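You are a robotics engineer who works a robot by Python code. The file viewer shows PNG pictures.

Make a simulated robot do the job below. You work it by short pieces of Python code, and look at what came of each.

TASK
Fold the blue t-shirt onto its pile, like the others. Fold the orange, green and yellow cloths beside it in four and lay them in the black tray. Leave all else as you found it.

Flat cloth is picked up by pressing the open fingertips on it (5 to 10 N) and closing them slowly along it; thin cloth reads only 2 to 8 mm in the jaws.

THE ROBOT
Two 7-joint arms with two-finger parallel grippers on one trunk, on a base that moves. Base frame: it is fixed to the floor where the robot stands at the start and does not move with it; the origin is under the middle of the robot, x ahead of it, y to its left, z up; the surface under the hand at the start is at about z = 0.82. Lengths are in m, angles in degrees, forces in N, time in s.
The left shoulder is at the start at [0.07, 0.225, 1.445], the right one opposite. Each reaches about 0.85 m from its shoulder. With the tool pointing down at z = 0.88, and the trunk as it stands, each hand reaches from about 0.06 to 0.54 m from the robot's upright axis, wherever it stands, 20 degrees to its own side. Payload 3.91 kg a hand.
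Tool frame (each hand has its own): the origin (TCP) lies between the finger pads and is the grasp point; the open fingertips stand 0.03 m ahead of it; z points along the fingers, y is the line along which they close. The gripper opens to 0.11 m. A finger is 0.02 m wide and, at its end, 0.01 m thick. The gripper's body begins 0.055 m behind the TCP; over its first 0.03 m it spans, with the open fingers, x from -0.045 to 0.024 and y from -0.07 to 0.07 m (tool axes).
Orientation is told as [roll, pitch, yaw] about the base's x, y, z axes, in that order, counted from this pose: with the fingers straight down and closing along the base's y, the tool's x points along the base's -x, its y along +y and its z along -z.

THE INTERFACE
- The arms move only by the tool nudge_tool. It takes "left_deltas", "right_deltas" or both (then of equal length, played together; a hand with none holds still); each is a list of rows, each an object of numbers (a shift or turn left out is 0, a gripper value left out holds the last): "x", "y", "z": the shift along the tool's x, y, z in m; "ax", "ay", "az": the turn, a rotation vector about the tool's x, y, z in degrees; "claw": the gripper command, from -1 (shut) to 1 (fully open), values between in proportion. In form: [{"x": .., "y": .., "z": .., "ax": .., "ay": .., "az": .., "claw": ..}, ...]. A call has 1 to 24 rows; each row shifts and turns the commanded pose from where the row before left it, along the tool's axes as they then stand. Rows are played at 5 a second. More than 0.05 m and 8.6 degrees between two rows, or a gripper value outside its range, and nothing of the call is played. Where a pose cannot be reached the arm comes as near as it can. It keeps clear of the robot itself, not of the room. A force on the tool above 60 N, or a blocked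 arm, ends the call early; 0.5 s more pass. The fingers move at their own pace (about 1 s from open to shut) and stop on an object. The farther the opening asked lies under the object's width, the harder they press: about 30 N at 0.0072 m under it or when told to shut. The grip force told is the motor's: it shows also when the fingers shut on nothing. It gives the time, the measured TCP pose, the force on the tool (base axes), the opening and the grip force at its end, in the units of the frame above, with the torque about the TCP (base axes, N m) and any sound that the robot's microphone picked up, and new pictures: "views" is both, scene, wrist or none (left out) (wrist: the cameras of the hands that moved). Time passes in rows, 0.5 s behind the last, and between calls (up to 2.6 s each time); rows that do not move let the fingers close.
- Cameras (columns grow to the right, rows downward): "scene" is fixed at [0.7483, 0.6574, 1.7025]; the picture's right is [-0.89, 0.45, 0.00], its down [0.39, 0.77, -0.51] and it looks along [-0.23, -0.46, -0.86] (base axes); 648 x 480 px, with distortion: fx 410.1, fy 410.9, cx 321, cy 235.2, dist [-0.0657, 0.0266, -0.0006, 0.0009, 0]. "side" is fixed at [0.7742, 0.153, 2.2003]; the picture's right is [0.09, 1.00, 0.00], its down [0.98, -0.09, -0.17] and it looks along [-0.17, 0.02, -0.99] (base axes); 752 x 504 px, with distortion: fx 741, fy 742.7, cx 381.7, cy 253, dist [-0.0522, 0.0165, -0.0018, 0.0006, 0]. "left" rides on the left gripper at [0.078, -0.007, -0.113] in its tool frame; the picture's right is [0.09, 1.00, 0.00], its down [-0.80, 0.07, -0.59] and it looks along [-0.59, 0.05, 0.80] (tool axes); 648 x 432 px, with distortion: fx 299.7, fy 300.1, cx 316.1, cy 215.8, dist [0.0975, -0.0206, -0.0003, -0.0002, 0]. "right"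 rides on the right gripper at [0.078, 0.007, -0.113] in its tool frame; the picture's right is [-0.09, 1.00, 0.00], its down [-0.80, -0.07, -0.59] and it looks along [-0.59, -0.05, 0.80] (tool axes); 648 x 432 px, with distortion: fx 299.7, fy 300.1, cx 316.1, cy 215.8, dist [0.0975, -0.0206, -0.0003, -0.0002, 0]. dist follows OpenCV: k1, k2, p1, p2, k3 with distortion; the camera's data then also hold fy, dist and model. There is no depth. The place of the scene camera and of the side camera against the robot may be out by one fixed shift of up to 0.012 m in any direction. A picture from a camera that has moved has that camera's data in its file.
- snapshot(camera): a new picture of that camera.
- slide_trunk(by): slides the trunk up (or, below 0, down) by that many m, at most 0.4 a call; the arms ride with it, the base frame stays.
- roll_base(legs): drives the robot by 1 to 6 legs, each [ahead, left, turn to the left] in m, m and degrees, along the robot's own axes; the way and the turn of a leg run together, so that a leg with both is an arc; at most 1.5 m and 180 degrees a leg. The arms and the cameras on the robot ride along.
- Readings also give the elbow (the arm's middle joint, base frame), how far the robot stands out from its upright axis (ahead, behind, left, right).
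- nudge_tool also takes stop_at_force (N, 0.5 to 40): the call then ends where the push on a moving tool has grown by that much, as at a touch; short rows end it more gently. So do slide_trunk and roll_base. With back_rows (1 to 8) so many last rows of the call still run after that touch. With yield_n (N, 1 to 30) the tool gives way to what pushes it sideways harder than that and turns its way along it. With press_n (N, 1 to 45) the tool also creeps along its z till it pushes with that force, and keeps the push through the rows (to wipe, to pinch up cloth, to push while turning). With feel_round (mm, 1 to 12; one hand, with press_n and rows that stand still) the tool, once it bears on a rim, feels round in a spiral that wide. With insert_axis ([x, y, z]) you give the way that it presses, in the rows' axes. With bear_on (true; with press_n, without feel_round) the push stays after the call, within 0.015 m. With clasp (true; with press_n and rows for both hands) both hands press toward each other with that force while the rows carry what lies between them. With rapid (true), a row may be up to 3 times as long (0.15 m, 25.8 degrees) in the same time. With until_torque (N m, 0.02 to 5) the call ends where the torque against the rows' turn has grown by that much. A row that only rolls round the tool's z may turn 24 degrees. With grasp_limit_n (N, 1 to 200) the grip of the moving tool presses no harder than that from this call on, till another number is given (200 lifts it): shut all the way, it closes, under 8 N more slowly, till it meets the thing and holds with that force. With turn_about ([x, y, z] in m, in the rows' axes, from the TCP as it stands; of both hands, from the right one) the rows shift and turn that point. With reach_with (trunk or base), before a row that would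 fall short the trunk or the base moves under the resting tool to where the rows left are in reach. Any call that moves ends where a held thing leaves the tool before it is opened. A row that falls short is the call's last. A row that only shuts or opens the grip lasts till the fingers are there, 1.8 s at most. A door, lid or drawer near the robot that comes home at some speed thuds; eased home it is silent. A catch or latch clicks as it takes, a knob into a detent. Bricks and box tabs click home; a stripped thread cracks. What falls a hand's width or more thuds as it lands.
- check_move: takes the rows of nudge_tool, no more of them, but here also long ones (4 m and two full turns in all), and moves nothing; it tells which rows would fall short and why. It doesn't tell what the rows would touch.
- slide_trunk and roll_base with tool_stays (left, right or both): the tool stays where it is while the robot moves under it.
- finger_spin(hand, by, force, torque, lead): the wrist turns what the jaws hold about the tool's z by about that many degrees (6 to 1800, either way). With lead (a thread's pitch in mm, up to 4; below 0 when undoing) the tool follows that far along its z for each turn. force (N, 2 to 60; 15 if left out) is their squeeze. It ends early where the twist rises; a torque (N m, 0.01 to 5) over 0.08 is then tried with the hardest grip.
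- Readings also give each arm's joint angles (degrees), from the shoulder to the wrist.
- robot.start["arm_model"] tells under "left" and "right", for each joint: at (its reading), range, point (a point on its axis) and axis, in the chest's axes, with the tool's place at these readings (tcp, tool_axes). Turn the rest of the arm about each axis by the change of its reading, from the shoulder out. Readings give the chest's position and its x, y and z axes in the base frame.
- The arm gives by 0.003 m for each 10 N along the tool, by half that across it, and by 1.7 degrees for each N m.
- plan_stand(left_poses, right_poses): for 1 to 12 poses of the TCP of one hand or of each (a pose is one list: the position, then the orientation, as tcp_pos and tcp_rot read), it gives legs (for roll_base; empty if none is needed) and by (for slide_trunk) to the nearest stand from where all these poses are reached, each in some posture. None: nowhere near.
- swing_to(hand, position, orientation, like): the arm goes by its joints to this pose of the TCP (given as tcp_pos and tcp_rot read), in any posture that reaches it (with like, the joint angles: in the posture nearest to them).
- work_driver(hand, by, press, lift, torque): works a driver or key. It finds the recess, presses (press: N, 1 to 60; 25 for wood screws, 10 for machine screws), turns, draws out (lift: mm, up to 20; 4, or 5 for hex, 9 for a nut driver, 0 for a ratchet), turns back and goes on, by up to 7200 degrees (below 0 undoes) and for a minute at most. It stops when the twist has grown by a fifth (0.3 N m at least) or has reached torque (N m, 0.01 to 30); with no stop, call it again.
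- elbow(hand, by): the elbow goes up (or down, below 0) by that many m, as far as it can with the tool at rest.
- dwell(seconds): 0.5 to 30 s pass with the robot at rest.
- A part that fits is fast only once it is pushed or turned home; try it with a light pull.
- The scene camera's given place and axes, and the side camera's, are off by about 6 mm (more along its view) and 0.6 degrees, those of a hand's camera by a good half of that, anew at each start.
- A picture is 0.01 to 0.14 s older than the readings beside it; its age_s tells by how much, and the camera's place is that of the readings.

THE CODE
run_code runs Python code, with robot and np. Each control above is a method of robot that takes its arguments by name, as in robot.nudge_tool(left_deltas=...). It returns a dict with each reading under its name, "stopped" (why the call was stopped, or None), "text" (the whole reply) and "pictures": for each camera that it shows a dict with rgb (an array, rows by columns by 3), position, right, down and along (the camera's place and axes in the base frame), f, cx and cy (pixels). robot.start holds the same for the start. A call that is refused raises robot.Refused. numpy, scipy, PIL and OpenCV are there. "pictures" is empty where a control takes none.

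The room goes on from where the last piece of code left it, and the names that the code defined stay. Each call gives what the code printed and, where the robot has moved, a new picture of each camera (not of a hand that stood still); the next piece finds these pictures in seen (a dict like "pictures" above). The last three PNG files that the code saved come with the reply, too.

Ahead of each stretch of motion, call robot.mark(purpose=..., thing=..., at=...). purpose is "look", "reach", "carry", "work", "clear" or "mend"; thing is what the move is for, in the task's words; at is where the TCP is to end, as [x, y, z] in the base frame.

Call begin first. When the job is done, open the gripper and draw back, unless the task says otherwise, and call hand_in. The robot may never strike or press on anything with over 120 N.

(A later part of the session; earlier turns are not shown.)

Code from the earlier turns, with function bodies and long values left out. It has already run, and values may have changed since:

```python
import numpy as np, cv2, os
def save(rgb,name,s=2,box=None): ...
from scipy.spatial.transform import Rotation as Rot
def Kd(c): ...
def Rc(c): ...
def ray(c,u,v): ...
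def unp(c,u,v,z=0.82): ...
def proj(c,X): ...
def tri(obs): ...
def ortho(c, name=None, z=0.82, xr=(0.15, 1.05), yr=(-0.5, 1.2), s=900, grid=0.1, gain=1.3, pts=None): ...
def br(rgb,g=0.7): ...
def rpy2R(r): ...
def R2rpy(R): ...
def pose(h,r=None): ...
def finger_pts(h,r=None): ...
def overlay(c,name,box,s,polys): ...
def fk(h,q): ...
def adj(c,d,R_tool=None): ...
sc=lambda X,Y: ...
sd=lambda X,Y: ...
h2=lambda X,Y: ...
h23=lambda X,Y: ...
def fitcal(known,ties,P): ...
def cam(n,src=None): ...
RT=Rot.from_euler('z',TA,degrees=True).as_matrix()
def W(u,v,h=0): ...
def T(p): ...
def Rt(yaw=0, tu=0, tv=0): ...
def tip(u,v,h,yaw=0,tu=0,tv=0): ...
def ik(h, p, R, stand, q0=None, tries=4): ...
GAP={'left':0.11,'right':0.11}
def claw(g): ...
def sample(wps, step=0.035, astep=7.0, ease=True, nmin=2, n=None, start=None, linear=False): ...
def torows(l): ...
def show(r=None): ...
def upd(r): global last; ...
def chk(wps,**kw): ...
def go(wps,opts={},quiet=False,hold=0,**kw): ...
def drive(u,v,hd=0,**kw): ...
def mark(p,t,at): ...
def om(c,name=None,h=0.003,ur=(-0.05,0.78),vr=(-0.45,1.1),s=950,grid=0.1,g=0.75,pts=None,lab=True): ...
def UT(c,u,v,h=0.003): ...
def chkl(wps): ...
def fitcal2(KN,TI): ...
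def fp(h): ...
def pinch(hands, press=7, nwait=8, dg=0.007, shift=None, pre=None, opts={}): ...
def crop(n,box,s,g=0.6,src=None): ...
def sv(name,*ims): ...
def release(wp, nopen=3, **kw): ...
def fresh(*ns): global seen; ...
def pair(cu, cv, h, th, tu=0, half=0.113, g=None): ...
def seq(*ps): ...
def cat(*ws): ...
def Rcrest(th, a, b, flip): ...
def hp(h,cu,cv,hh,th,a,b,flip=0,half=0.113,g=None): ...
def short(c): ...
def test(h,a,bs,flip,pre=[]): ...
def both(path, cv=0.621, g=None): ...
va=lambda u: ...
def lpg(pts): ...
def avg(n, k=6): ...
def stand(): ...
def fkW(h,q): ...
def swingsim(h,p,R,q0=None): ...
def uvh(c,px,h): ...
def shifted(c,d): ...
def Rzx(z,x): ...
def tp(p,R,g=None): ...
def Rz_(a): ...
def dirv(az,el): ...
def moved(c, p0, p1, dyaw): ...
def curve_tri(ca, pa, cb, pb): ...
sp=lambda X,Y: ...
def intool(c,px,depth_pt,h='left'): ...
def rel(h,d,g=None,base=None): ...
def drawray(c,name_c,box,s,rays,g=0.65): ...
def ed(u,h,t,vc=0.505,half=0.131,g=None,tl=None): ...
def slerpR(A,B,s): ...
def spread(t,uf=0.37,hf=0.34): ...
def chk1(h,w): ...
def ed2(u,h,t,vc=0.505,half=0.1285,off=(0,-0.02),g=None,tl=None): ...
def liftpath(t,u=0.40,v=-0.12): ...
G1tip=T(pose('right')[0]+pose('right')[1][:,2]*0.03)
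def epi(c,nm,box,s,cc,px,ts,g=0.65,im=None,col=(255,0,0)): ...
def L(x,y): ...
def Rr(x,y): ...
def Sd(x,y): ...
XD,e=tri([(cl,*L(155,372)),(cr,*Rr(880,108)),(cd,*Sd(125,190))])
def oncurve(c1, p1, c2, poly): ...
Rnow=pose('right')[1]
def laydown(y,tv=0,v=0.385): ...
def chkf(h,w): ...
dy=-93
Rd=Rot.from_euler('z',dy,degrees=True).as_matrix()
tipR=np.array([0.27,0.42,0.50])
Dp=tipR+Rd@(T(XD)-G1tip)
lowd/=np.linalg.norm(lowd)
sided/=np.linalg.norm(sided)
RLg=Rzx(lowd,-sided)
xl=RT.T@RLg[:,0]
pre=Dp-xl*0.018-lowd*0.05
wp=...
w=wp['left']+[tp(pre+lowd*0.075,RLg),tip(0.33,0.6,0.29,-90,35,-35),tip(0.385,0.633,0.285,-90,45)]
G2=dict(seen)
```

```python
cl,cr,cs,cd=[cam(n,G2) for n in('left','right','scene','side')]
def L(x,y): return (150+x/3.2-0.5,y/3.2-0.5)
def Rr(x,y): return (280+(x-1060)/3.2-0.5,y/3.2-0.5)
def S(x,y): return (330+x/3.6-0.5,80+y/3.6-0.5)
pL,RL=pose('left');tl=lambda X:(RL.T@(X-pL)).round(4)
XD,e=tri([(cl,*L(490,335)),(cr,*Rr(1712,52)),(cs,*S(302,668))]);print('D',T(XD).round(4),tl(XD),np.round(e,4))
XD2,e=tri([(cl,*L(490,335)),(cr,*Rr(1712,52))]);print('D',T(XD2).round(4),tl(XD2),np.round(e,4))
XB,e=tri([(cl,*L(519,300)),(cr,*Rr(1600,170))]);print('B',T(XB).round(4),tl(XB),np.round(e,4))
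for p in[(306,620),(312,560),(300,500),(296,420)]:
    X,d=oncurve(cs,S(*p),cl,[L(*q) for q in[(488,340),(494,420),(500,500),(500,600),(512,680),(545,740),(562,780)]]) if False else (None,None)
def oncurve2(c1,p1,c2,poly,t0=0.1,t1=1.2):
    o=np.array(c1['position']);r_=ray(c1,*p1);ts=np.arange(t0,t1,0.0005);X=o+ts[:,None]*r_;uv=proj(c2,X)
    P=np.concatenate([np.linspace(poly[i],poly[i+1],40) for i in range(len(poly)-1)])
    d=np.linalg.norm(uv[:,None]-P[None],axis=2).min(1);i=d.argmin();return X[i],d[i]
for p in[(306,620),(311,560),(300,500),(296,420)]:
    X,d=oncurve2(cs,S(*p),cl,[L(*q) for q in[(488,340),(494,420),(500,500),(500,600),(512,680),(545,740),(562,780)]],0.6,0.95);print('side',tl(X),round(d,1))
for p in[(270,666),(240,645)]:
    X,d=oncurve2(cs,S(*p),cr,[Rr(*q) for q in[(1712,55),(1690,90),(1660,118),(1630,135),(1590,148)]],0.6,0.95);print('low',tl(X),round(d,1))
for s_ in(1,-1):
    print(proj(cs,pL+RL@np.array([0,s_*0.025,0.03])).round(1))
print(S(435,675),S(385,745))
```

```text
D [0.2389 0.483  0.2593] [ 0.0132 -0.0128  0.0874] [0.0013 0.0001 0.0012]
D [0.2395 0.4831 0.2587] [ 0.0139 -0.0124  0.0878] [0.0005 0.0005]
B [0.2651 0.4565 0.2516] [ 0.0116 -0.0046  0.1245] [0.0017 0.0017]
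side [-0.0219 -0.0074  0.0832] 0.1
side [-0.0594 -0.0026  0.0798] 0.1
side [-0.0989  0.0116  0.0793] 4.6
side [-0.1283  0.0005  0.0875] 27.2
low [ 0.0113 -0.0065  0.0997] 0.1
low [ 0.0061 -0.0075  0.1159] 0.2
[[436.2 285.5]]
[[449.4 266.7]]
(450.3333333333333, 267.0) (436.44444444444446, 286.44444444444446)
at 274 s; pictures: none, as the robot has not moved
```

```python
bl=[L(*q) for q in[(519,300),(535,360),(545,430),(560,520),(572,600),(580,690),(600,780)]]
for p in[(243,625),(248,590),(246,550),(242,505)]:
    X,d=oncurve2(cs,S(*p),cl,bl,0.6,0.95);print('B side (scene)',tl(X),round(d,1))
for p in[(1578,185),(1560,208),(1520,240),(1490,275)]:
    X,d=oncurve2(cr,Rr(*p),cl,bl,0.15,0.5);print('B side (right)',tl(X),round(d,1))
dl=[L(*q) for q in[(488,340),(494,420),(500,500),(500,600),(512,680),(545,740),(562,780)]]
for p in[(1690,58),(1660,75),(1620,90),(1595,115),(1580,150)]:
    X,d=oncurve2(cr,Rr(*p),cl,dl,0.15,0.5);print('D side (right)',tl(X),round(d,1))
```

```text
B side (scene) [-0.016   0.0028  0.109 ] 0.2
B side (scene) [-0.043  0.01   0.103] 0.1
B side (scene) [-0.0687  0.0156  0.1013] 0.0
B side (scene) [-0.0966  0.0228  0.0995] 0.1
B side (right) [-0.0096  0.0006  0.1206] 0.0
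B side (right) [-0.0334  0.007   0.1144] 0.1
B side (right) [-0.0495  0.0108  0.1188] 0.2
B side (right) [-0.0889  0.0199  0.1049] 0.1
D side (right) [-0.0293 -0.0066  0.0749] 0.2
D side (right) [-0.0356 -0.0063  0.0793] 0.1
D side (right) [-0.0449 -0.0073  0.0845] 1.9
D side (right) [-0.0432 -0.0064  0.0927] 0.2
D side (right) [-0.0775  0.0052  0.0807] 0.2
at 274 s; pictures: none, as the robot has not moved
```

```python
w=[rel('left',(-0.005,-0.007,0.04),0.038),rel('left',(-0.006,-0.007,0.075),0.034)]
mark('reach','green cloth',w[-1][0])
o=sample({'left':w},step=0.02);rows=torows(o['left'])+[dict(claw=claw(0.034)),dict(claw=claw(0.02)),dict(claw=-1.0),dict(claw=-1.0),dict(claw=-1.0)]
r=upd(robot.nudge_tool(left_deltas=rows));GAP['left']=0.0;show()
fresh('scene','left','right')
sv('a.png',crop('left',(150,0,480,280),3.2),crop('right',(280,0,600,240),2.8))
sv('b.png',crop('scene',(330,80,560,340),3.6))
```

```text
left tip(T) [0.2521 0.4637 0.2736] rot [40.6, -66.6, -103.5] F [-1.6, 1.2, -3.6] gap 0.0031 29.7 q [45, 49, -96, 113, 14, -9, 34] elb h 0.48
right tip(T) [0.2703 0.4183 0.5023] rot [-24.5, 0.1, -6.4] F [0.4, 1.0, -2.1] gap 0.0039 30.4 q [143, -7, -133, 89, -79, 52, 160] elb h 0.86
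t 276.5 stopped None base [0.0387, 0.5199, -3.3] chest z 1.4467
at 277 s; pictures: scene, left, side, a.png, b.png
```

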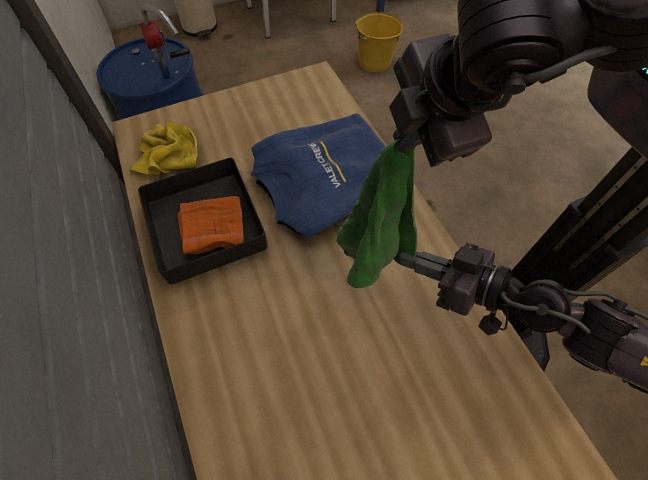

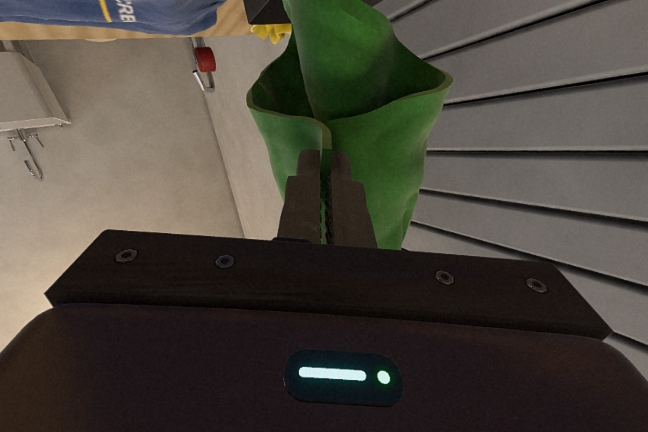

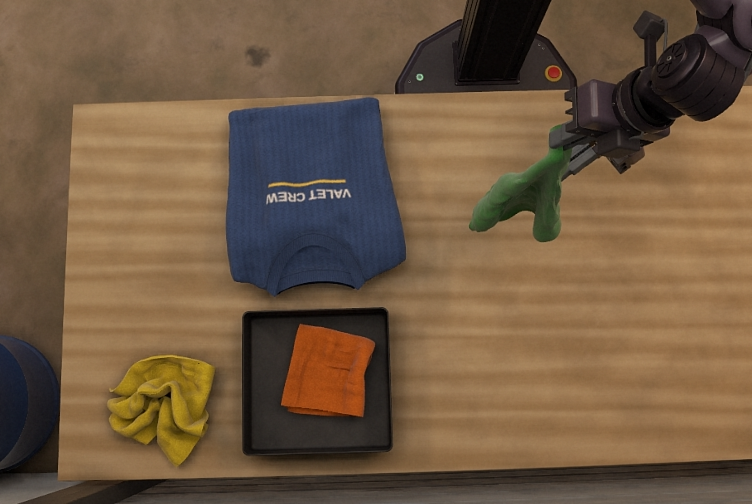

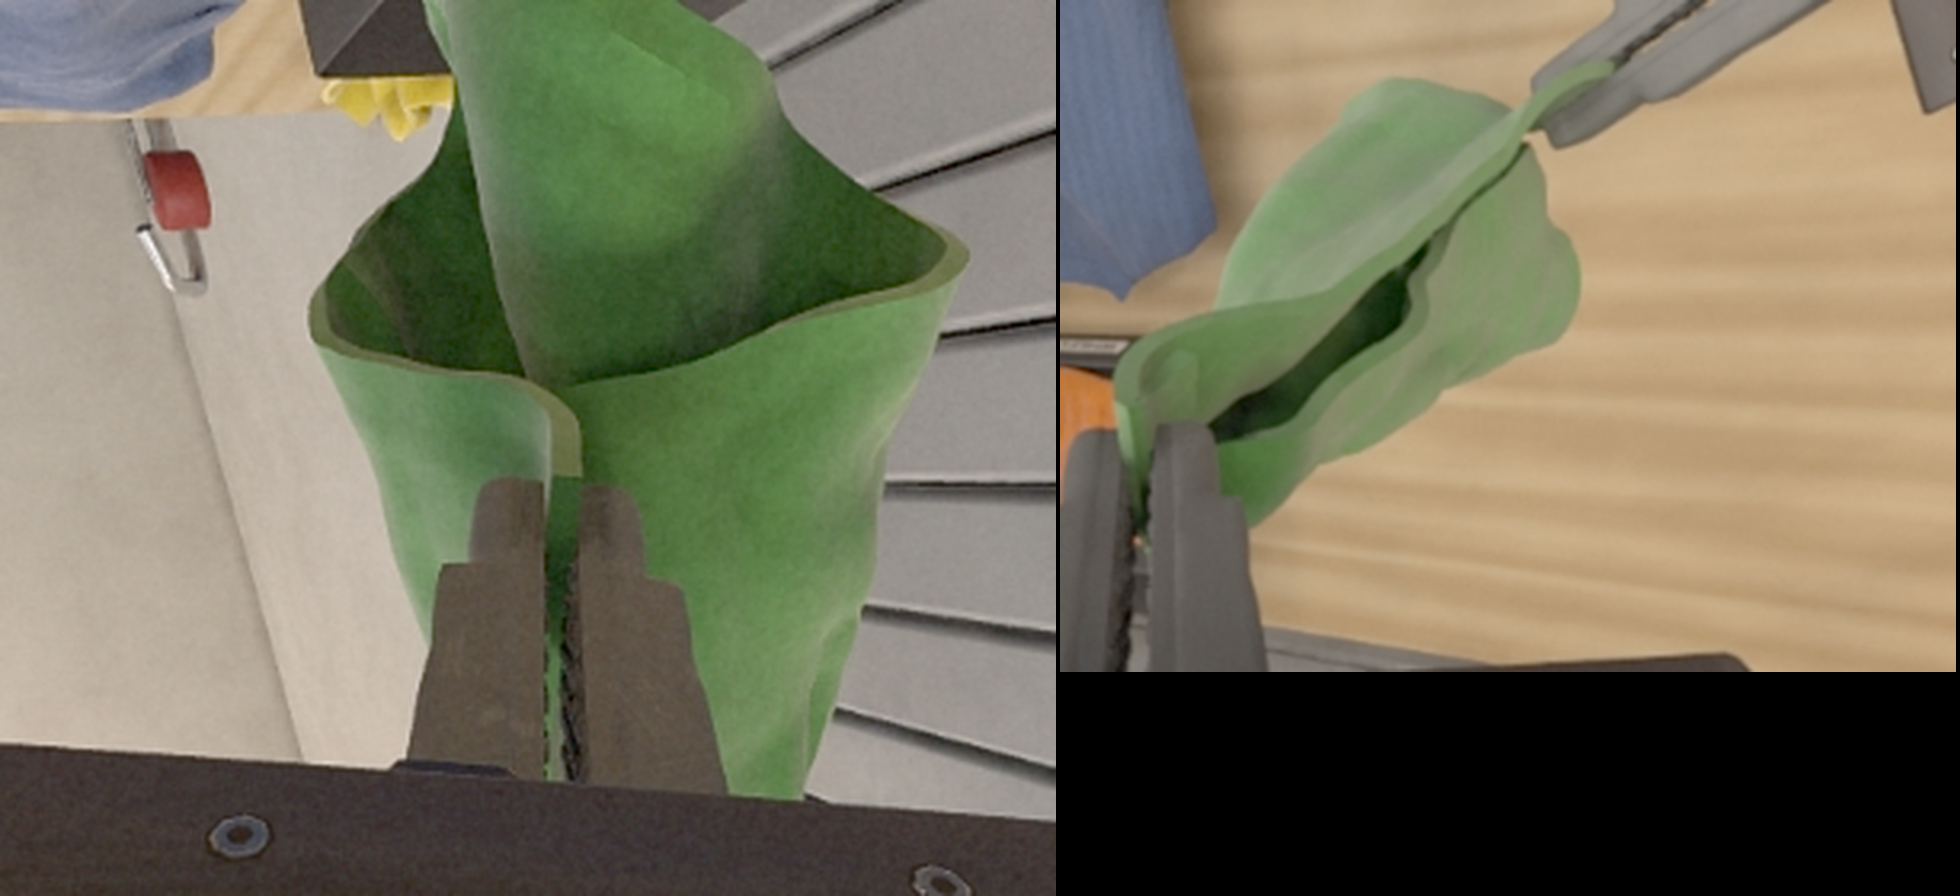

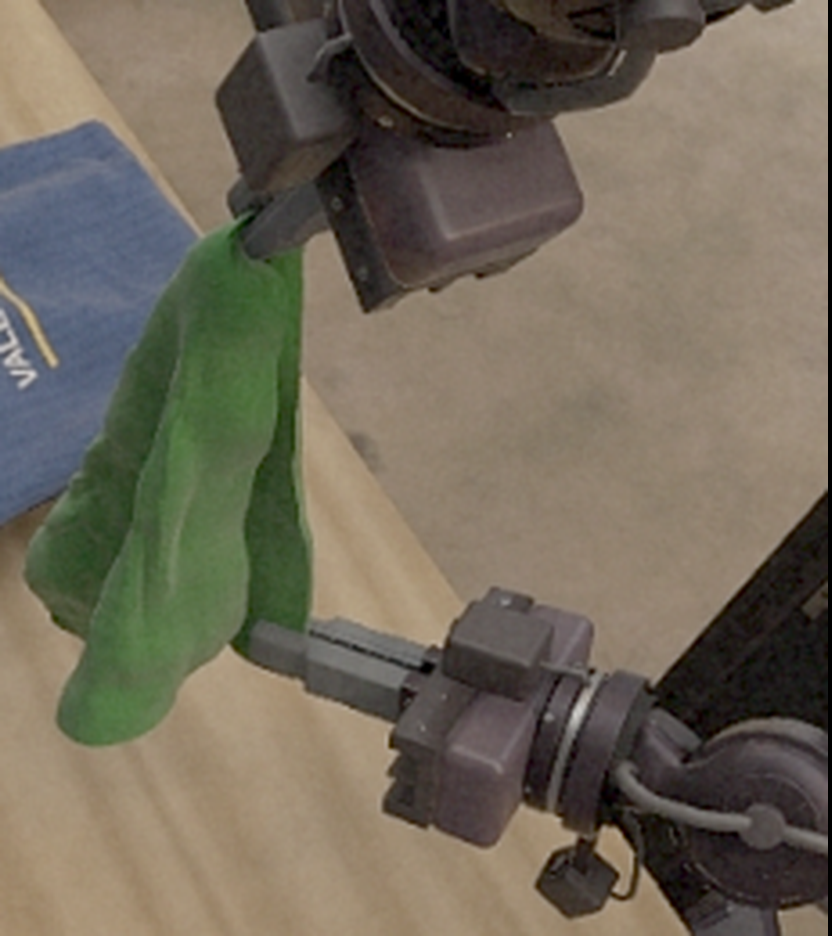

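```python
RL0=pose('left')[1];RLe=Rt(-90,45)
wp={'right':[tip(0.31,0.405,0.45,5,32,-10),tip(0.365,0.392,0.36,-10,45),tip(0.385,0.388,0.32,-90,45),tip(0.385,0.386,0.315,-180,45)],
    'left':[tp((0.285,0.545,0.295),slerpR(RL0,RLe,0.35)),tp((0.355,0.605,0.31),slerpR(RL0,RLe,0.8)),tp((0.385,0.617,0.315),RLe),tp((0.385,0.623,0.315),RLe)]}
o=sample(wp,astep=8,step=0.03)
print([round(float(np.linalg.norm(a[0]+a[1][:,2]*0.03-b[0]-b[1][:,2]*0.03)),3) for a,b in zip(o['left'],o['right'])])
r=chk(wp,astep=8,step=0.03)
print(chkf('right',wp['right']+laydown(-180)))
```

```text
[0.234, 0.23, 0.224, 0.218, 0.213, 0.21, 0.208, 0.209, 0.215, 0.219, 0.22, 0.221, 0.222, 0.223, 0.224, 0.225, 0.226, 0.227, 0.228, 0.229, 0.23, 0.231, 0.231, 0.232, 0.233, 0.234, 0.234, 0.235, 0.236, 0.236, 0.237, 0.237]
rows 31 right hand would fall short: row 4, 5, 6, 7, 8, 9, 10, 11, 12, 13, 14, 15, 16, 17, 18, 19, 20, 21, 22, 23, 24 (row 4: joint 5, 7 at its end (1 is at the shoulder); short by 0.018 m and 8.0 degrees; another posture of the arm reaches the last pose; with reach_with the robot looks for a place from which the rows are in reach)
right hand would fall short: row 1, 2, 3, 4, 5, 6, 7, 8, 9, 10 (row 1: joint 5, 7 at its end (1 is at the shoulder); short by 0.012 m and 7.0 degrees; another posture of the arm reaches the last pose; with reach_with the robot looks for a place from which the rows are in reach)
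at 277 s; pictures: scene, side
```

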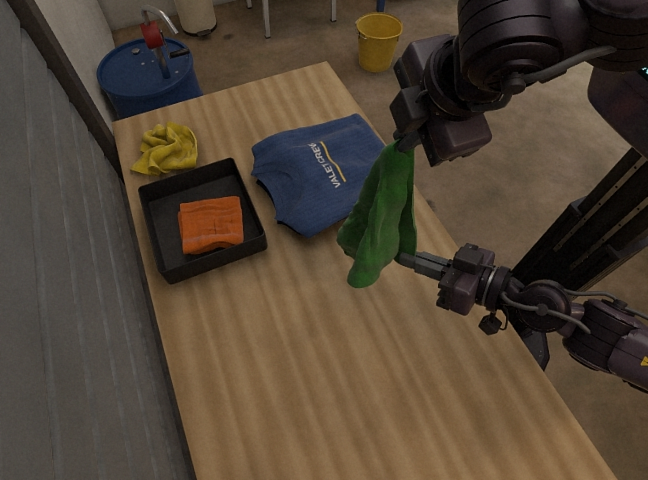

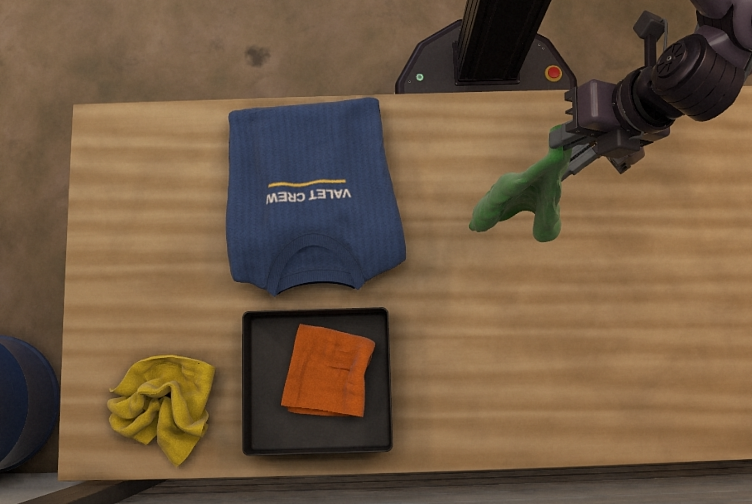

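```python
def chkfine(h,w,**kw):
    o=sample({h:w},**kw)[h];N=len(o)-1
    if N>24: o=[o[i] for i in np.unique(np.linspace(0,N,25).round().astype(int))]
    t=robot.check_move(**{h+'_deltas':torows(o)})['text'];return N,('OK' if 'every row' in t else t[:200])
for y1 in(10,25,40):
  for t1 in(45,60):
    for u2 in(0.385,0.42):
        w=[tip(0.33,0.40,0.42,y1,t1),tip(u2,0.388,0.32,y1*0.5,t1),tip(u2,0.388,0.315,-90,45),tip(0.385,0.386,0.315,-180,45)]
        print(y1,t1,u2,chkfine('right',w,astep=8,step=0.03))
```

```text
10 45 0.385 (35, 'OK')
10 45 0.42 (36, 'OK')
10 60 0.385 (37, 'right hand would fall short: row 3, 4, 5, 6, 7, 8, 9, 10, 11, 12, 13, 14, 15, 16, 17, 18, 19, 20, 21, 22, 23, 24 (row 3: joint 5, 7 at its end (1 is at the shoulder); short by 0.024 m and 15.0 degrees')
10 60 0.42 (38, 'right hand would fall short: row 3, 4, 5, 6, 7, 8 (row 3: joint 5, 7 at its end (1 is at the shoulder); short by 0.024 m and 15.0 degrees; another posture of the arm reaches the last pose; with reach_')
25 45 0.385 (37, 'OK')
25 45 0.42 (37, 'OK')
25 60 0.385 (38, 'right hand would fall short: row 4 (row 4: joint 5, 7 at its end (1 is at the shoulder); short by 0.008 m and 4.0 degrees; another posture of the arm reaches the last pose; with reach_with the robot l')
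25 60 0.42 (39, 'right hand would fall short: row 4 (row 4: joint 5, 7 at its end (1 is at the shoulder); short by 0.014 m and 8.0 degrees; another posture of the arm reaches the last pose; with reach_with the robot l')
40 45 0.385 (38, 'OK')
40 45 0.42 (39, 'OK')
40 60 0.385 (39, 'OK')
40 60 0.42 (40, 'OK')
at 277 s; pictures: scene, side
```

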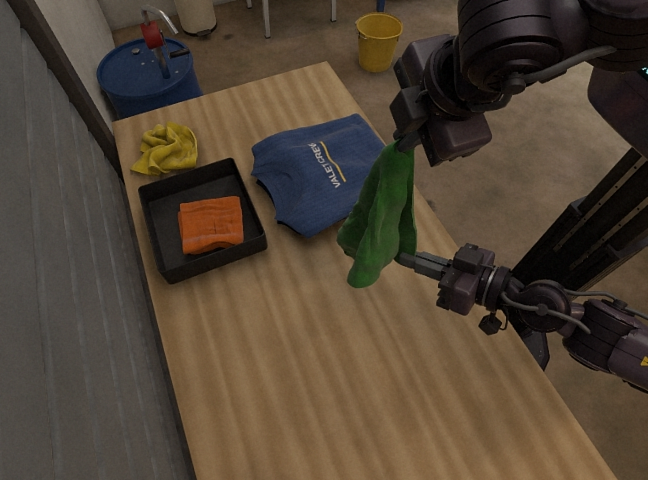

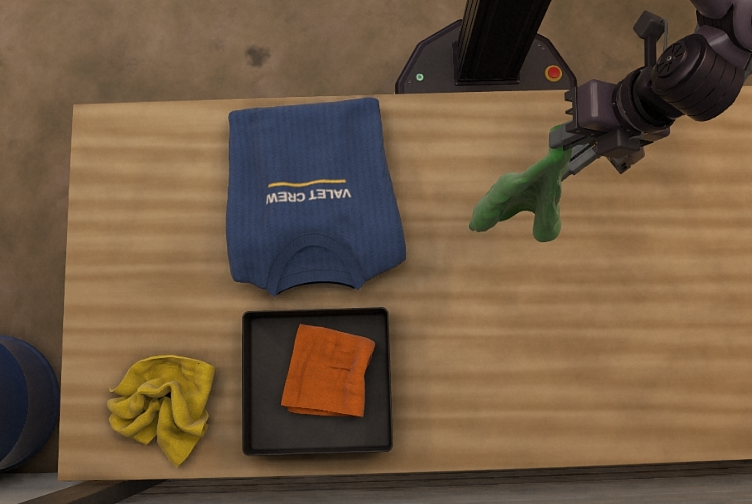

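```python
wp={'right':[tip(0.33,0.40,0.42,20,40),tip(0.385,0.39,0.325,8,45),tip(0.385,0.388,0.318,-90,45),tip(0.385,0.386,0.315,-180,45)],
    'left':[tp((0.305,0.565,0.30),slerpR(RL0,RLe,0.5)),tp((0.375,0.61,0.313),slerpR(RL0,RLe,0.9)),tp((0.385,0.617,0.315),RLe),tp((0.385,0.623,0.315),RLe)]}
o=sample(wp,astep=8,step=0.028)
print([round(float(np.linalg.norm(a[0]+a[1][:,2]*0.03-b[0]-b[1][:,2]*0.03)),3) for a,b in zip(o['left'],o['right'])])
r=chk(wp,astep=8,step=0.028);ok='every row' in r['text']
t2=chkf('right',wp['right']+laydown(-180));print(t2)
if ok and t2=='OK':
    mark('work','green cloth',wp['right'][-1][0])
    r=go(wp,astep=8,step=0.028)
```

```text
[0.234, 0.23, 0.222, 0.216, 0.212, 0.208, 0.206, 0.205, 0.205, 0.21, 0.218, 0.221, 0.222, 0.223, 0.224, 0.224, 0.225, 0.226, 0.226, 0.227, 0.227, 0.228, 0.228, 0.229, 0.23, 0.23, 0.231, 0.232, 0.232, 0.233, 0.234, 0.234, 0.235, 0.236, 0.237, 0.237]
rows 35 every row is in reach
OK
rows 35
left tip(T) [0.3842 0.6218 0.315 ] rot [45.2, 0.0, -93.9] F [0.0, -3.6, -2.5] gap 0.0031 29.9 q [73, 41, -87, 108, -58, -54, 49] elb h 0.56
right tip(T) [0.3855 0.3847 0.3144] rot [0.1, 45.3, 176.3] F [0.7, 2.5, -1.4] gap 0.0039 29.8 q [8, 8, -29, 112, 38, -72, 172] elb h 0.34
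t 285.6 stopped None base [0.0387, 0.52, -3.3] chest z 1.4472
["left joints allow a turn about the tool's z of: [260.0, -300.0]", "right joints allow a turn about the tool's z of: [30.0, -360.0]"]
at 286 s; pictures: scene, right, left, side
```

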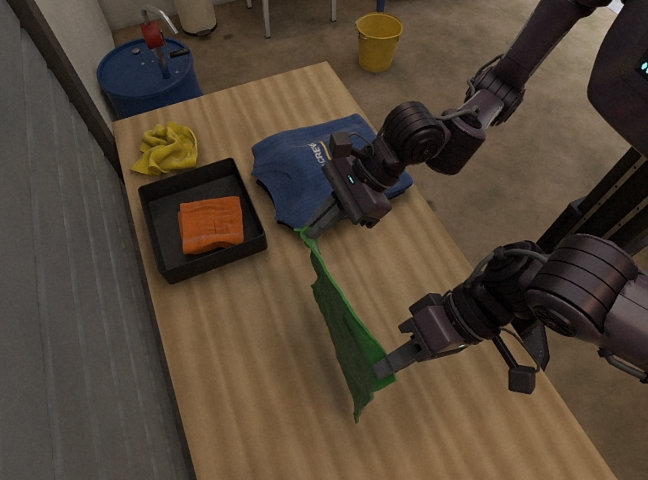

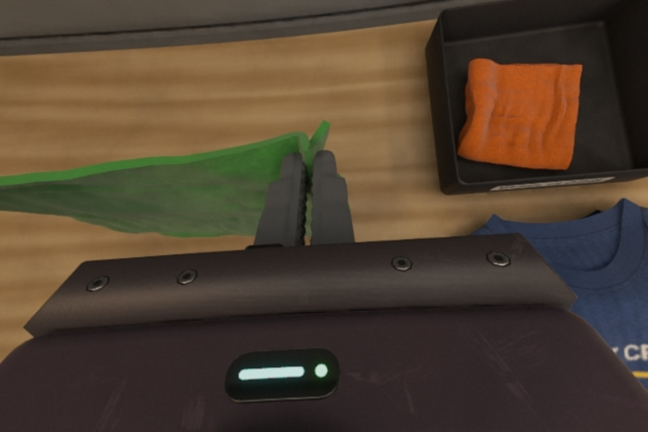

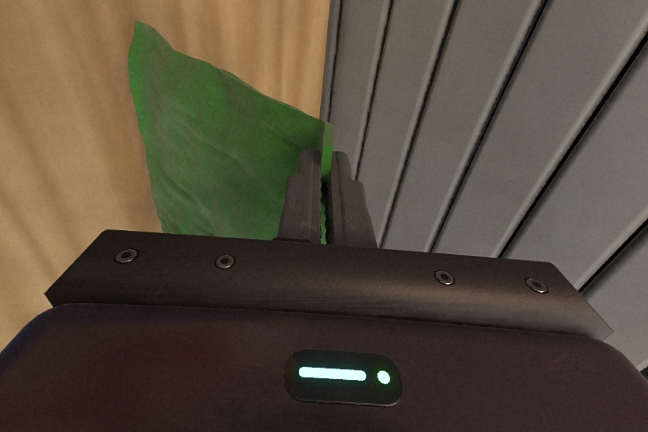

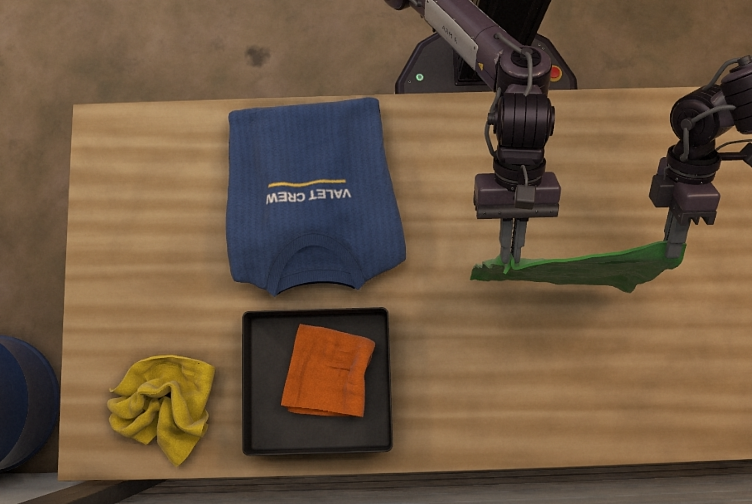

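```python
for n in('scene','side','left','right'): avg(n,5)
G3=dict(seen)
sv('a.png',crop('scene',(270,200,430,440),4),crop('side',(450,210,710,320),4))
sv('b.png',crop('left',(100,0,380,250),3.4),crop('right',(0,100,380,270),2.6))
```

```text
at 288 s; pictures: a.png, b.png
```

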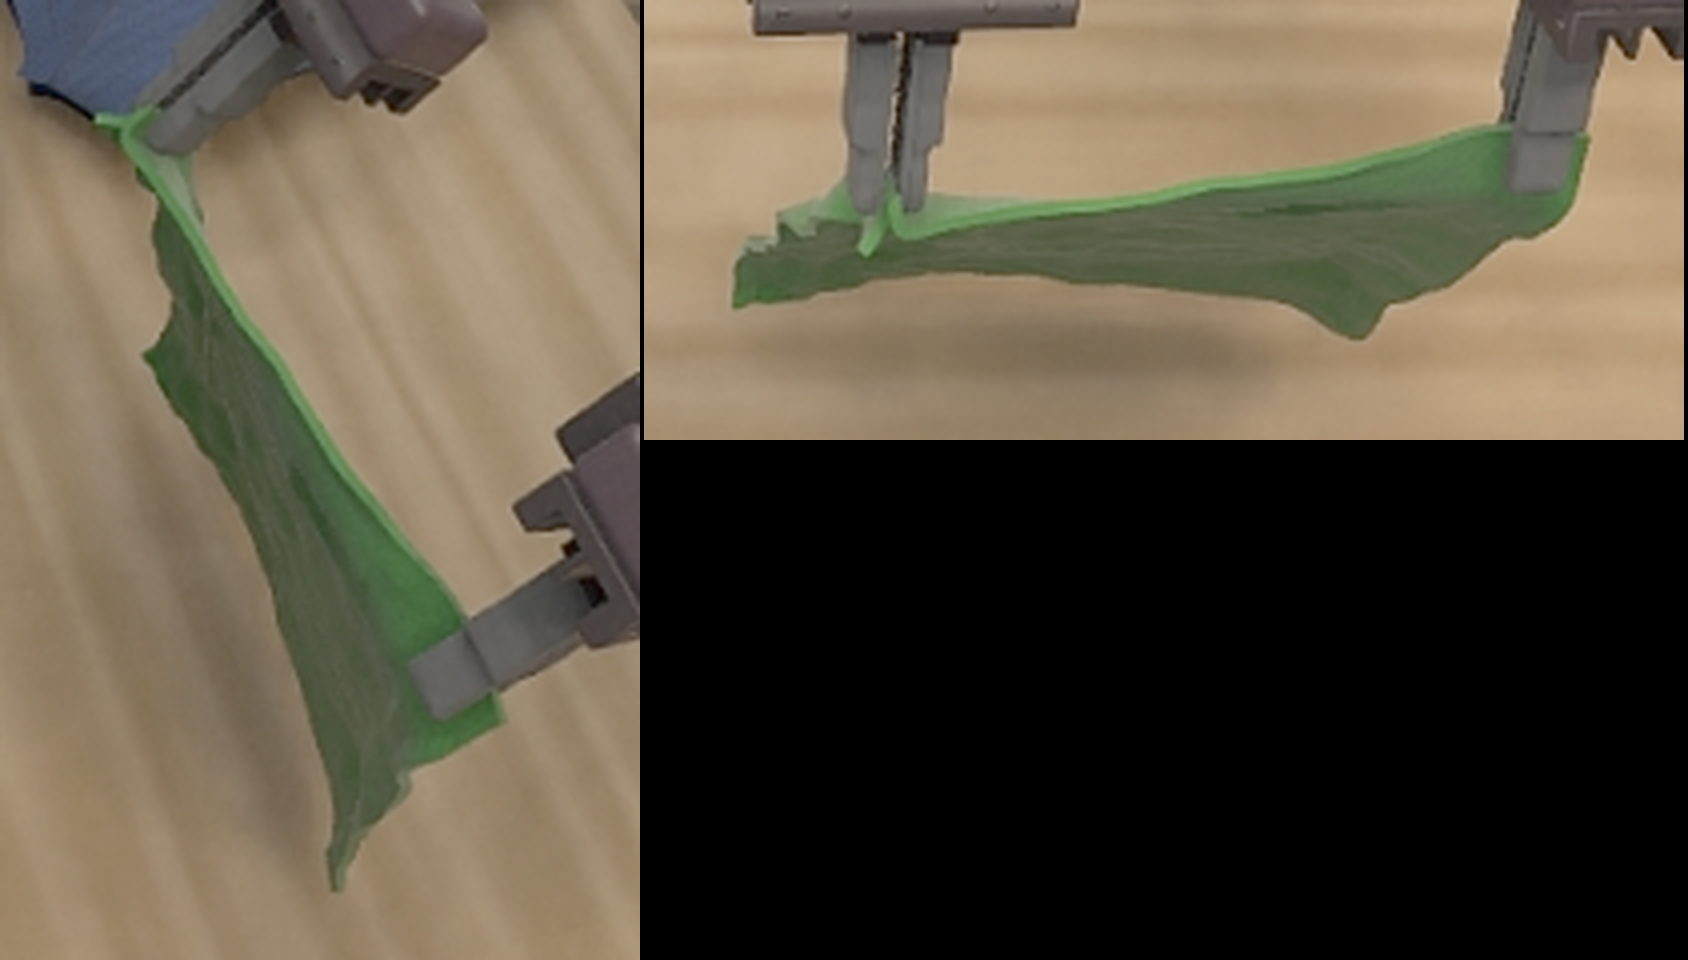

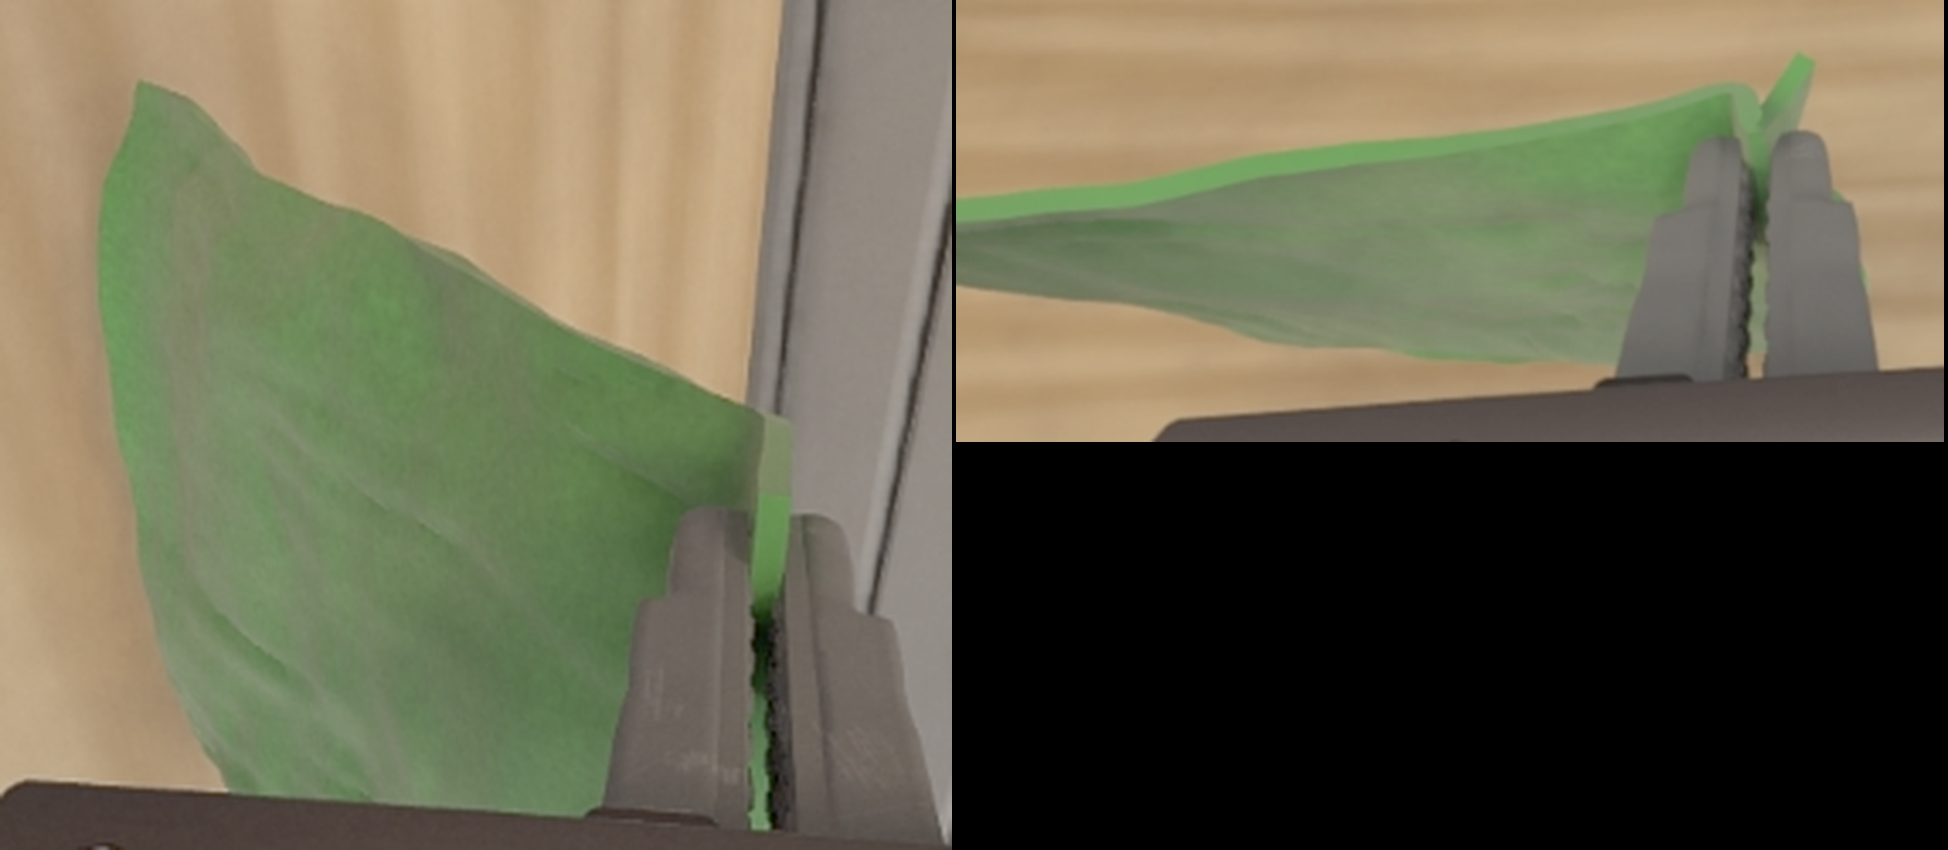

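```python
cl,cr,cs,cd=[cam(n,G3) for n in('left','right','scene','side')]
S=lambda x,y:(270+x/4-0.5,200+y/4-0.5)
Sd=lambda x,y:(450+(x-644)/4-0.5,210+y/4-0.5)
L=lambda x,y:(100+x/3.4-0.5,y/3.4-0.5)
Rr=lambda x,y:((x-956)/2.6-0.5,100+y/2.6-0.5)
for nm,obs in dict(C=[(cs,*S(337,890)),(cd,*Sd(1360,338)),(cl,*L(140,80))],C2=[(cs,*S(337,890)),(cd,*Sd(1360,338))],B=[(cs,*S(143,355)),(cd,*Sd(734,307))],D=[(cs,*S(505,720)),(cd,*Sd(1588,137)),(cl,*L(775,495))],A=[(cs,*S(97,120)),(cd,*Sd(865,253)),(cr,*Rr(1805,57))],Aedge=[(cs,*S(125,143)),(cd,*Sd(905,237)),(cr,*Rr(1728,88))]).items():
    X,e=tri(obs);print(nm,T(X).round(4),np.round(e,4))
```

```text
C [0.4122 0.6465 0.0475] [0.0018 0.0011 0.0012]
C2 [0.4128 0.6453 0.0522] [0.001 0.001]
B [0.3905 0.3621 0.0522] [0.0001 0.0001]
D [0.3726 0.6408 0.3281] [0.0019 0.0016 0.0012]
A [0.4069 0.3748 0.3235] [0.0017 0.0009 0.0011]
Aedge [0.4014 0.3896 0.3247] [0.002  0.0013 0.0012]
at 288 s; pictures: none, as the robot has not moved
```

```python
def eg(u,h,tl,tr,vc=0.504,half=0.1185,off=(0,0),g=None,yr=-180):
    return {'left':(*tip(u+off[0],vc+half,h+off[1],-90,tl),g),'right':(*tip(u,vc-half,h,yr,tr),g)}
lay=seq(eg(0.372,0.258,42,45),eg(0.322,0.22,34,42),eg(0.25,0.166,24,36),eg(0.172,0.124,14,28),eg(0.122,0.121,8,22))
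fold=seq(eg(0.158,0.122,4,18),eg(0.198,0.114,0,14),eg(0.247,0.08,-8,8),eg(0.287,0.043,-14,3),eg(0.31,0.016,-18,0))
r=chk(lay,step=0.022);r2=chk(cat(lay,fold),step=0.022)
if 'every row' in r['text'] and 'every row' in r2['text']:
    mark('work','green cloth',lay['right'][-1][0])
    r=go(lay,step=0.022)
    for n in('scene','side'): avg(n,4)
    sv('a.png',om(cam('side'),None,0.003,(0.05,0.45),(0.28,0.76),1900,0.05),om(cam('scene'),None,0.003,(0.05,0.45),(0.28,0.76),1900,0.05))
```

```text
rows 17 every row is in reach
rows 28 every row is in reach
rows 17
left tip(T) [0.122  0.6224 0.1226] rot [8.2, 0.3, -93.4] F [0.2, -1.4, -0.9] gap 0.0031 30.7 q [53, 38, -95, 113, -70, -45, 68] elb h 0.48
right tip(T) [0.121  0.3857 0.1224] rot [-0.1, 21.8, 176.3] F [1.3, 2.1, -1.4] gap 0.0039 30.4 q [-38, -6, -24, 121, 45, -55, 149] elb h 0.38
t 292.1 stopped None base [0.0387, 0.52, -3.3] chest z 1.4468
["left joints allow a turn about the tool's z of: [260.0, -120.0]", "right joints allow a turn about the tool's z of: [0.0, -360.0]"]
at 292 s; pictures: scene, right, left, side, a.png
```

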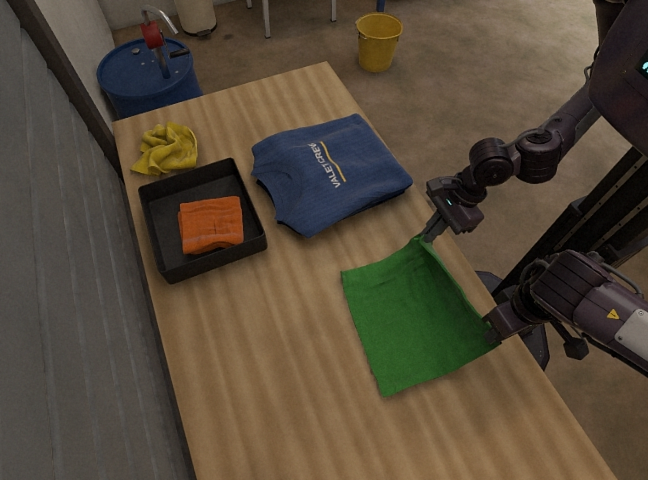

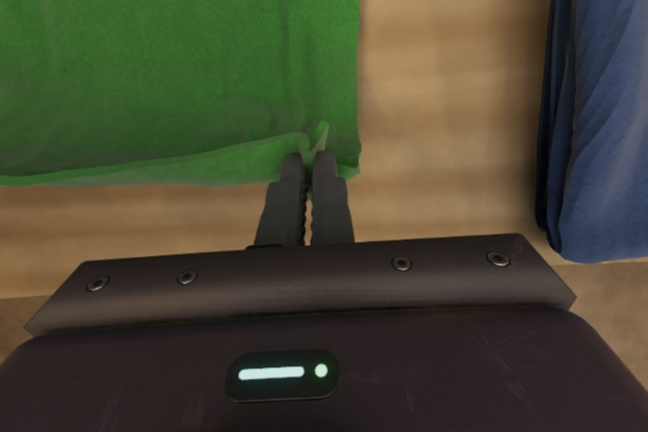

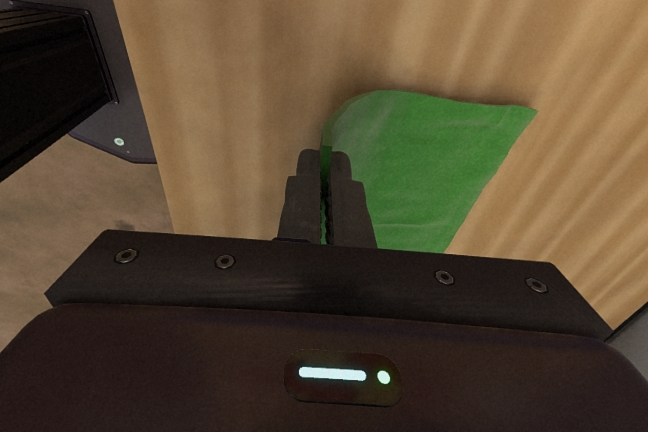

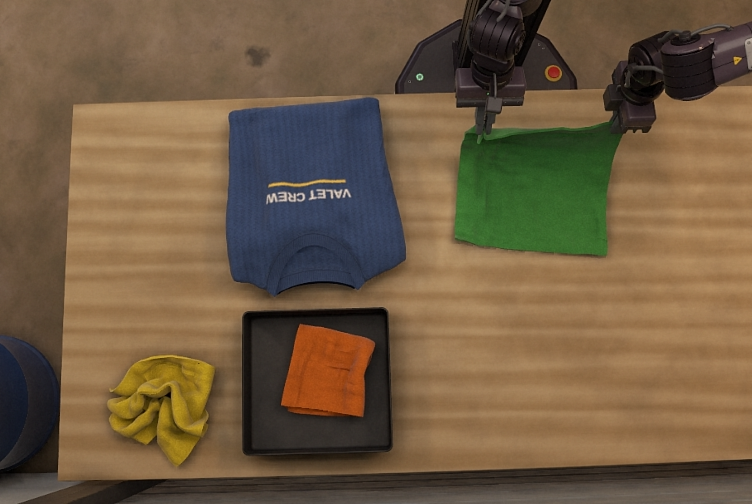

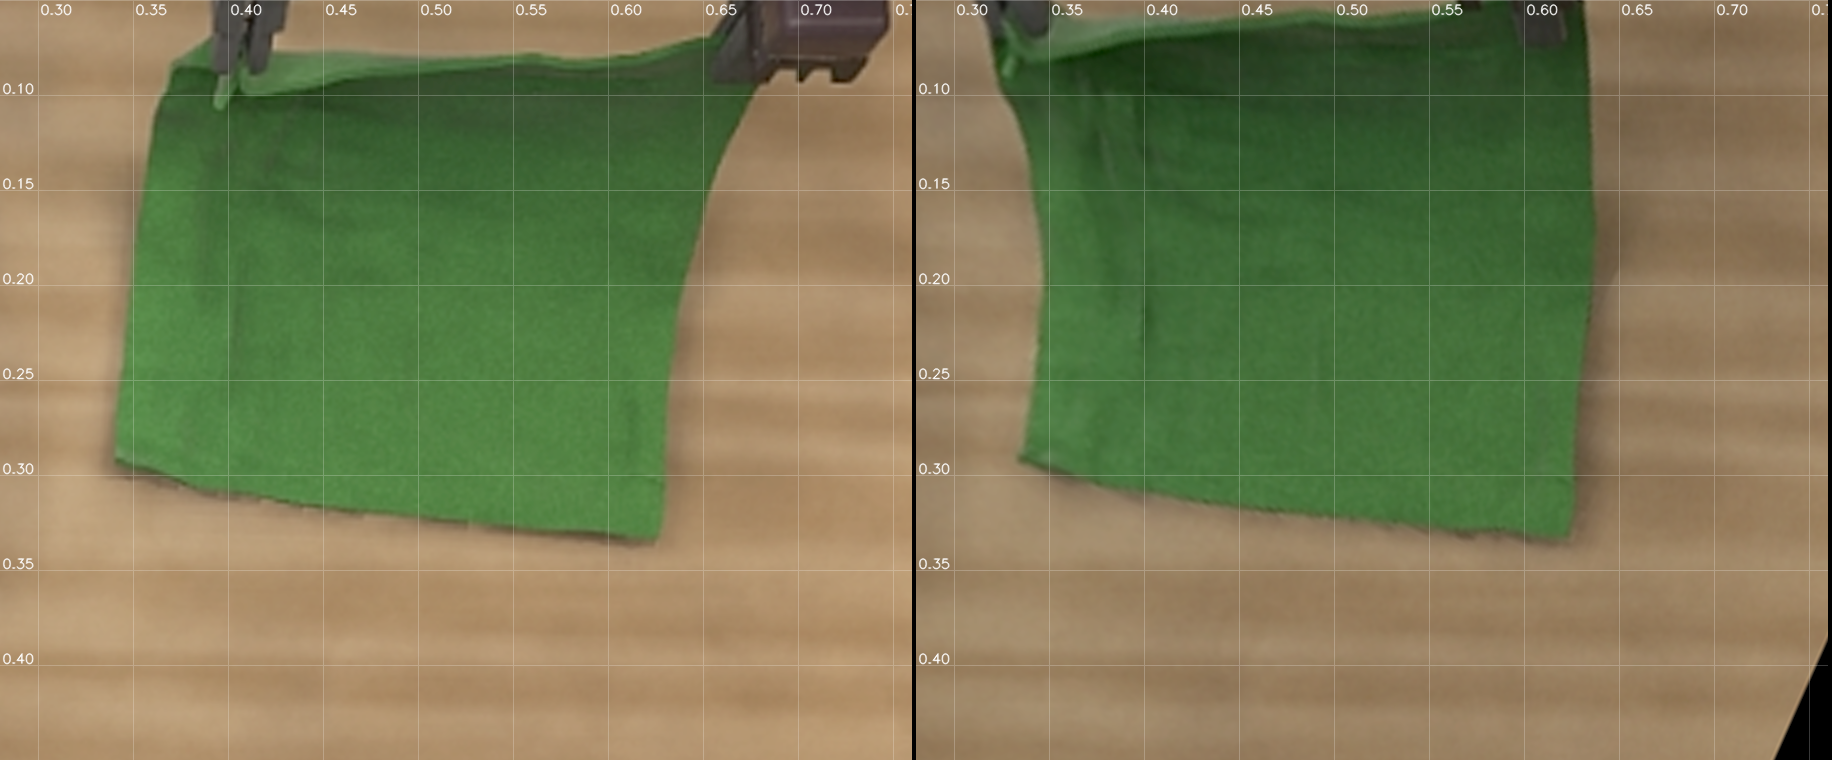

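```python
Bc=UT(cam('side'),*proj(cam('side'),W(0.294,0.341,0.003))[0]);Bc=np.array([0.294,0.341]);Cc=np.array([0.335,0.625])
def foldpose(s,h,tl,tr,Bc,Cc,dl=0.018,dist=0.237,ds=0.0,k=1.0,yr=-180,g=None,out=0.0,dyr=1.0):
    e=(Cc-Bc)/np.linalg.norm(Cc-Bc);n=np.array([-e[1],e[0]]);a=-np.degrees(np.arctan2(e[0],e[1]))*k
    pl=Cc-e*(dl-out)+n*s;pr=Cc-e*(dl+dist+out)+n*(s+ds)
    return {'left':tp((*pl,h),Rz_(a)@Rt(-90,tl),g),'right':tp((*pr,h),Rz_(a*dyr)@Rt(yr,tr),g)}
F=lambda *a,**k:foldpose(*a,Bc=Bc,Cc=Cc,**k)
fold=seq(F(0.17,0.122,4,18,k=0.3,dyr=0,dl=0.0245),F(0.132,0.114,0,14,k=0.6,dyr=0.3,dl=0.021),F(0.083,0.08,-8,8,dyr=0.6,ds=-0.002),F(0.044,0.043,-14,3,ds=-0.003),F(0.023,0.016,-18,0,ds=-0.004))
for h in fold: print(h,[T(p+R[:,2]*0.03).round(3).tolist() for p,R,g in fold[h]])
r=chk(fold,step=0.022)
```

```text
left [[0.163, 0.625, 0.122], [0.201, 0.623, 0.114], [0.25, 0.619, 0.08], [0.289, 0.613, 0.043], [0.31, 0.61, 0.016]]
right [[0.129, 0.39, 0.122], [0.167, 0.389, 0.114], [0.218, 0.384, 0.08], [0.258, 0.378, 0.043], [0.28, 0.375, 0.016]]
rows 13 left hand would fall short: row 12, 13 (row 12: joint 3 at its end (1 is at the shoulder); short by 0.017 m and 2.0 degrees; another posture of the arm reaches the last pose; with reach_with the robot looks for a place from which the rows are in reach)
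at 292 s; pictures: scene, side
```

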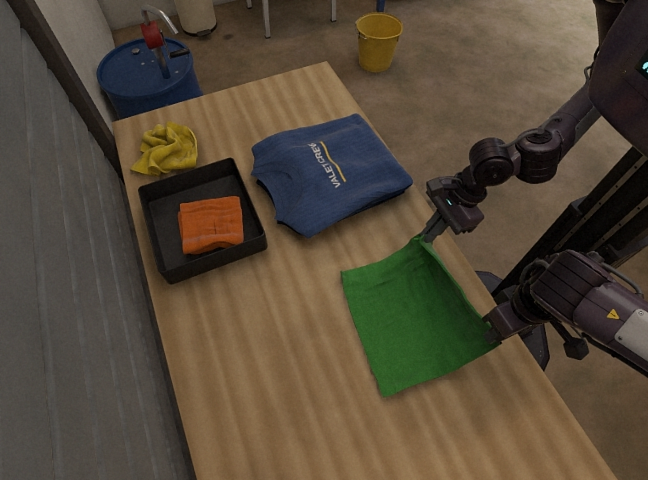

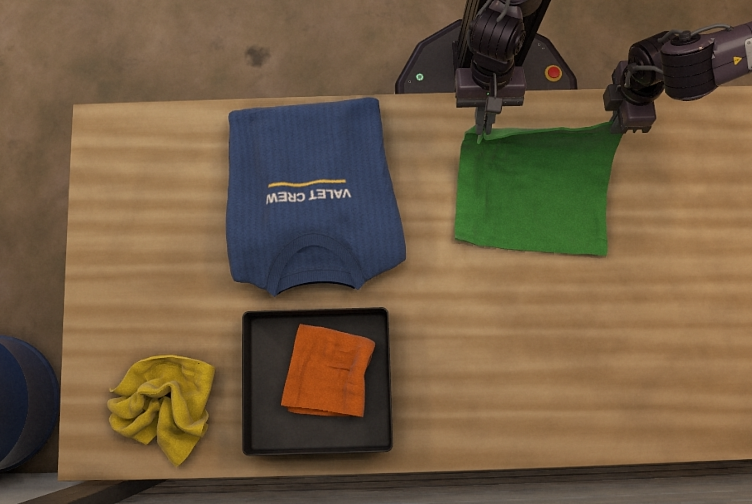

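```python
for tl_,k_ in((-15,1),(-12,1),(-15,0.3),(-10,1),(-8,1)):
    fold=seq(F(0.165,0.122,4,18,k=0.3*k_,dyr=0,dl=0.0245),F(0.13,0.114,0,14,k=0.6*k_,dyr=0.3,dl=0.021),F(0.083,0.08,tl_*0.45,8,k=k_,dyr=0.6,ds=-0.002),F(0.044,0.043,tl_*0.8,3,k=k_,ds=-0.003),F(0.023,0.016,tl_,0,k=k_,ds=-0.004))
    print(tl_,k_);r=chk(fold,step=0.022)
```

```text
-15 1
rows 13 left hand would fall short: row 12, 13 (row 12: joint 3 at its end (1 is at the shoulder); short by 0.008 m and 1.0 degrees; another posture of the arm reaches the last pose; with reach_with the robot looks for a place from which the rows are in reach)
-12 1
rows 13 every row is in reach
-15 0.3
rows 13 left hand would fall short: row 12, 13 (row 12: joint 3 at its end (1 is at the shoulder); short by 0.006 m and 1.0 degrees; another posture of the arm reaches the last pose; with reach_with the robot looks for a place from which the rows are in reach)
-10 1
rows 13 every row is in reach
-8 1
rows 13 every row is in reach
at 292 s; pictures: scene, side
```

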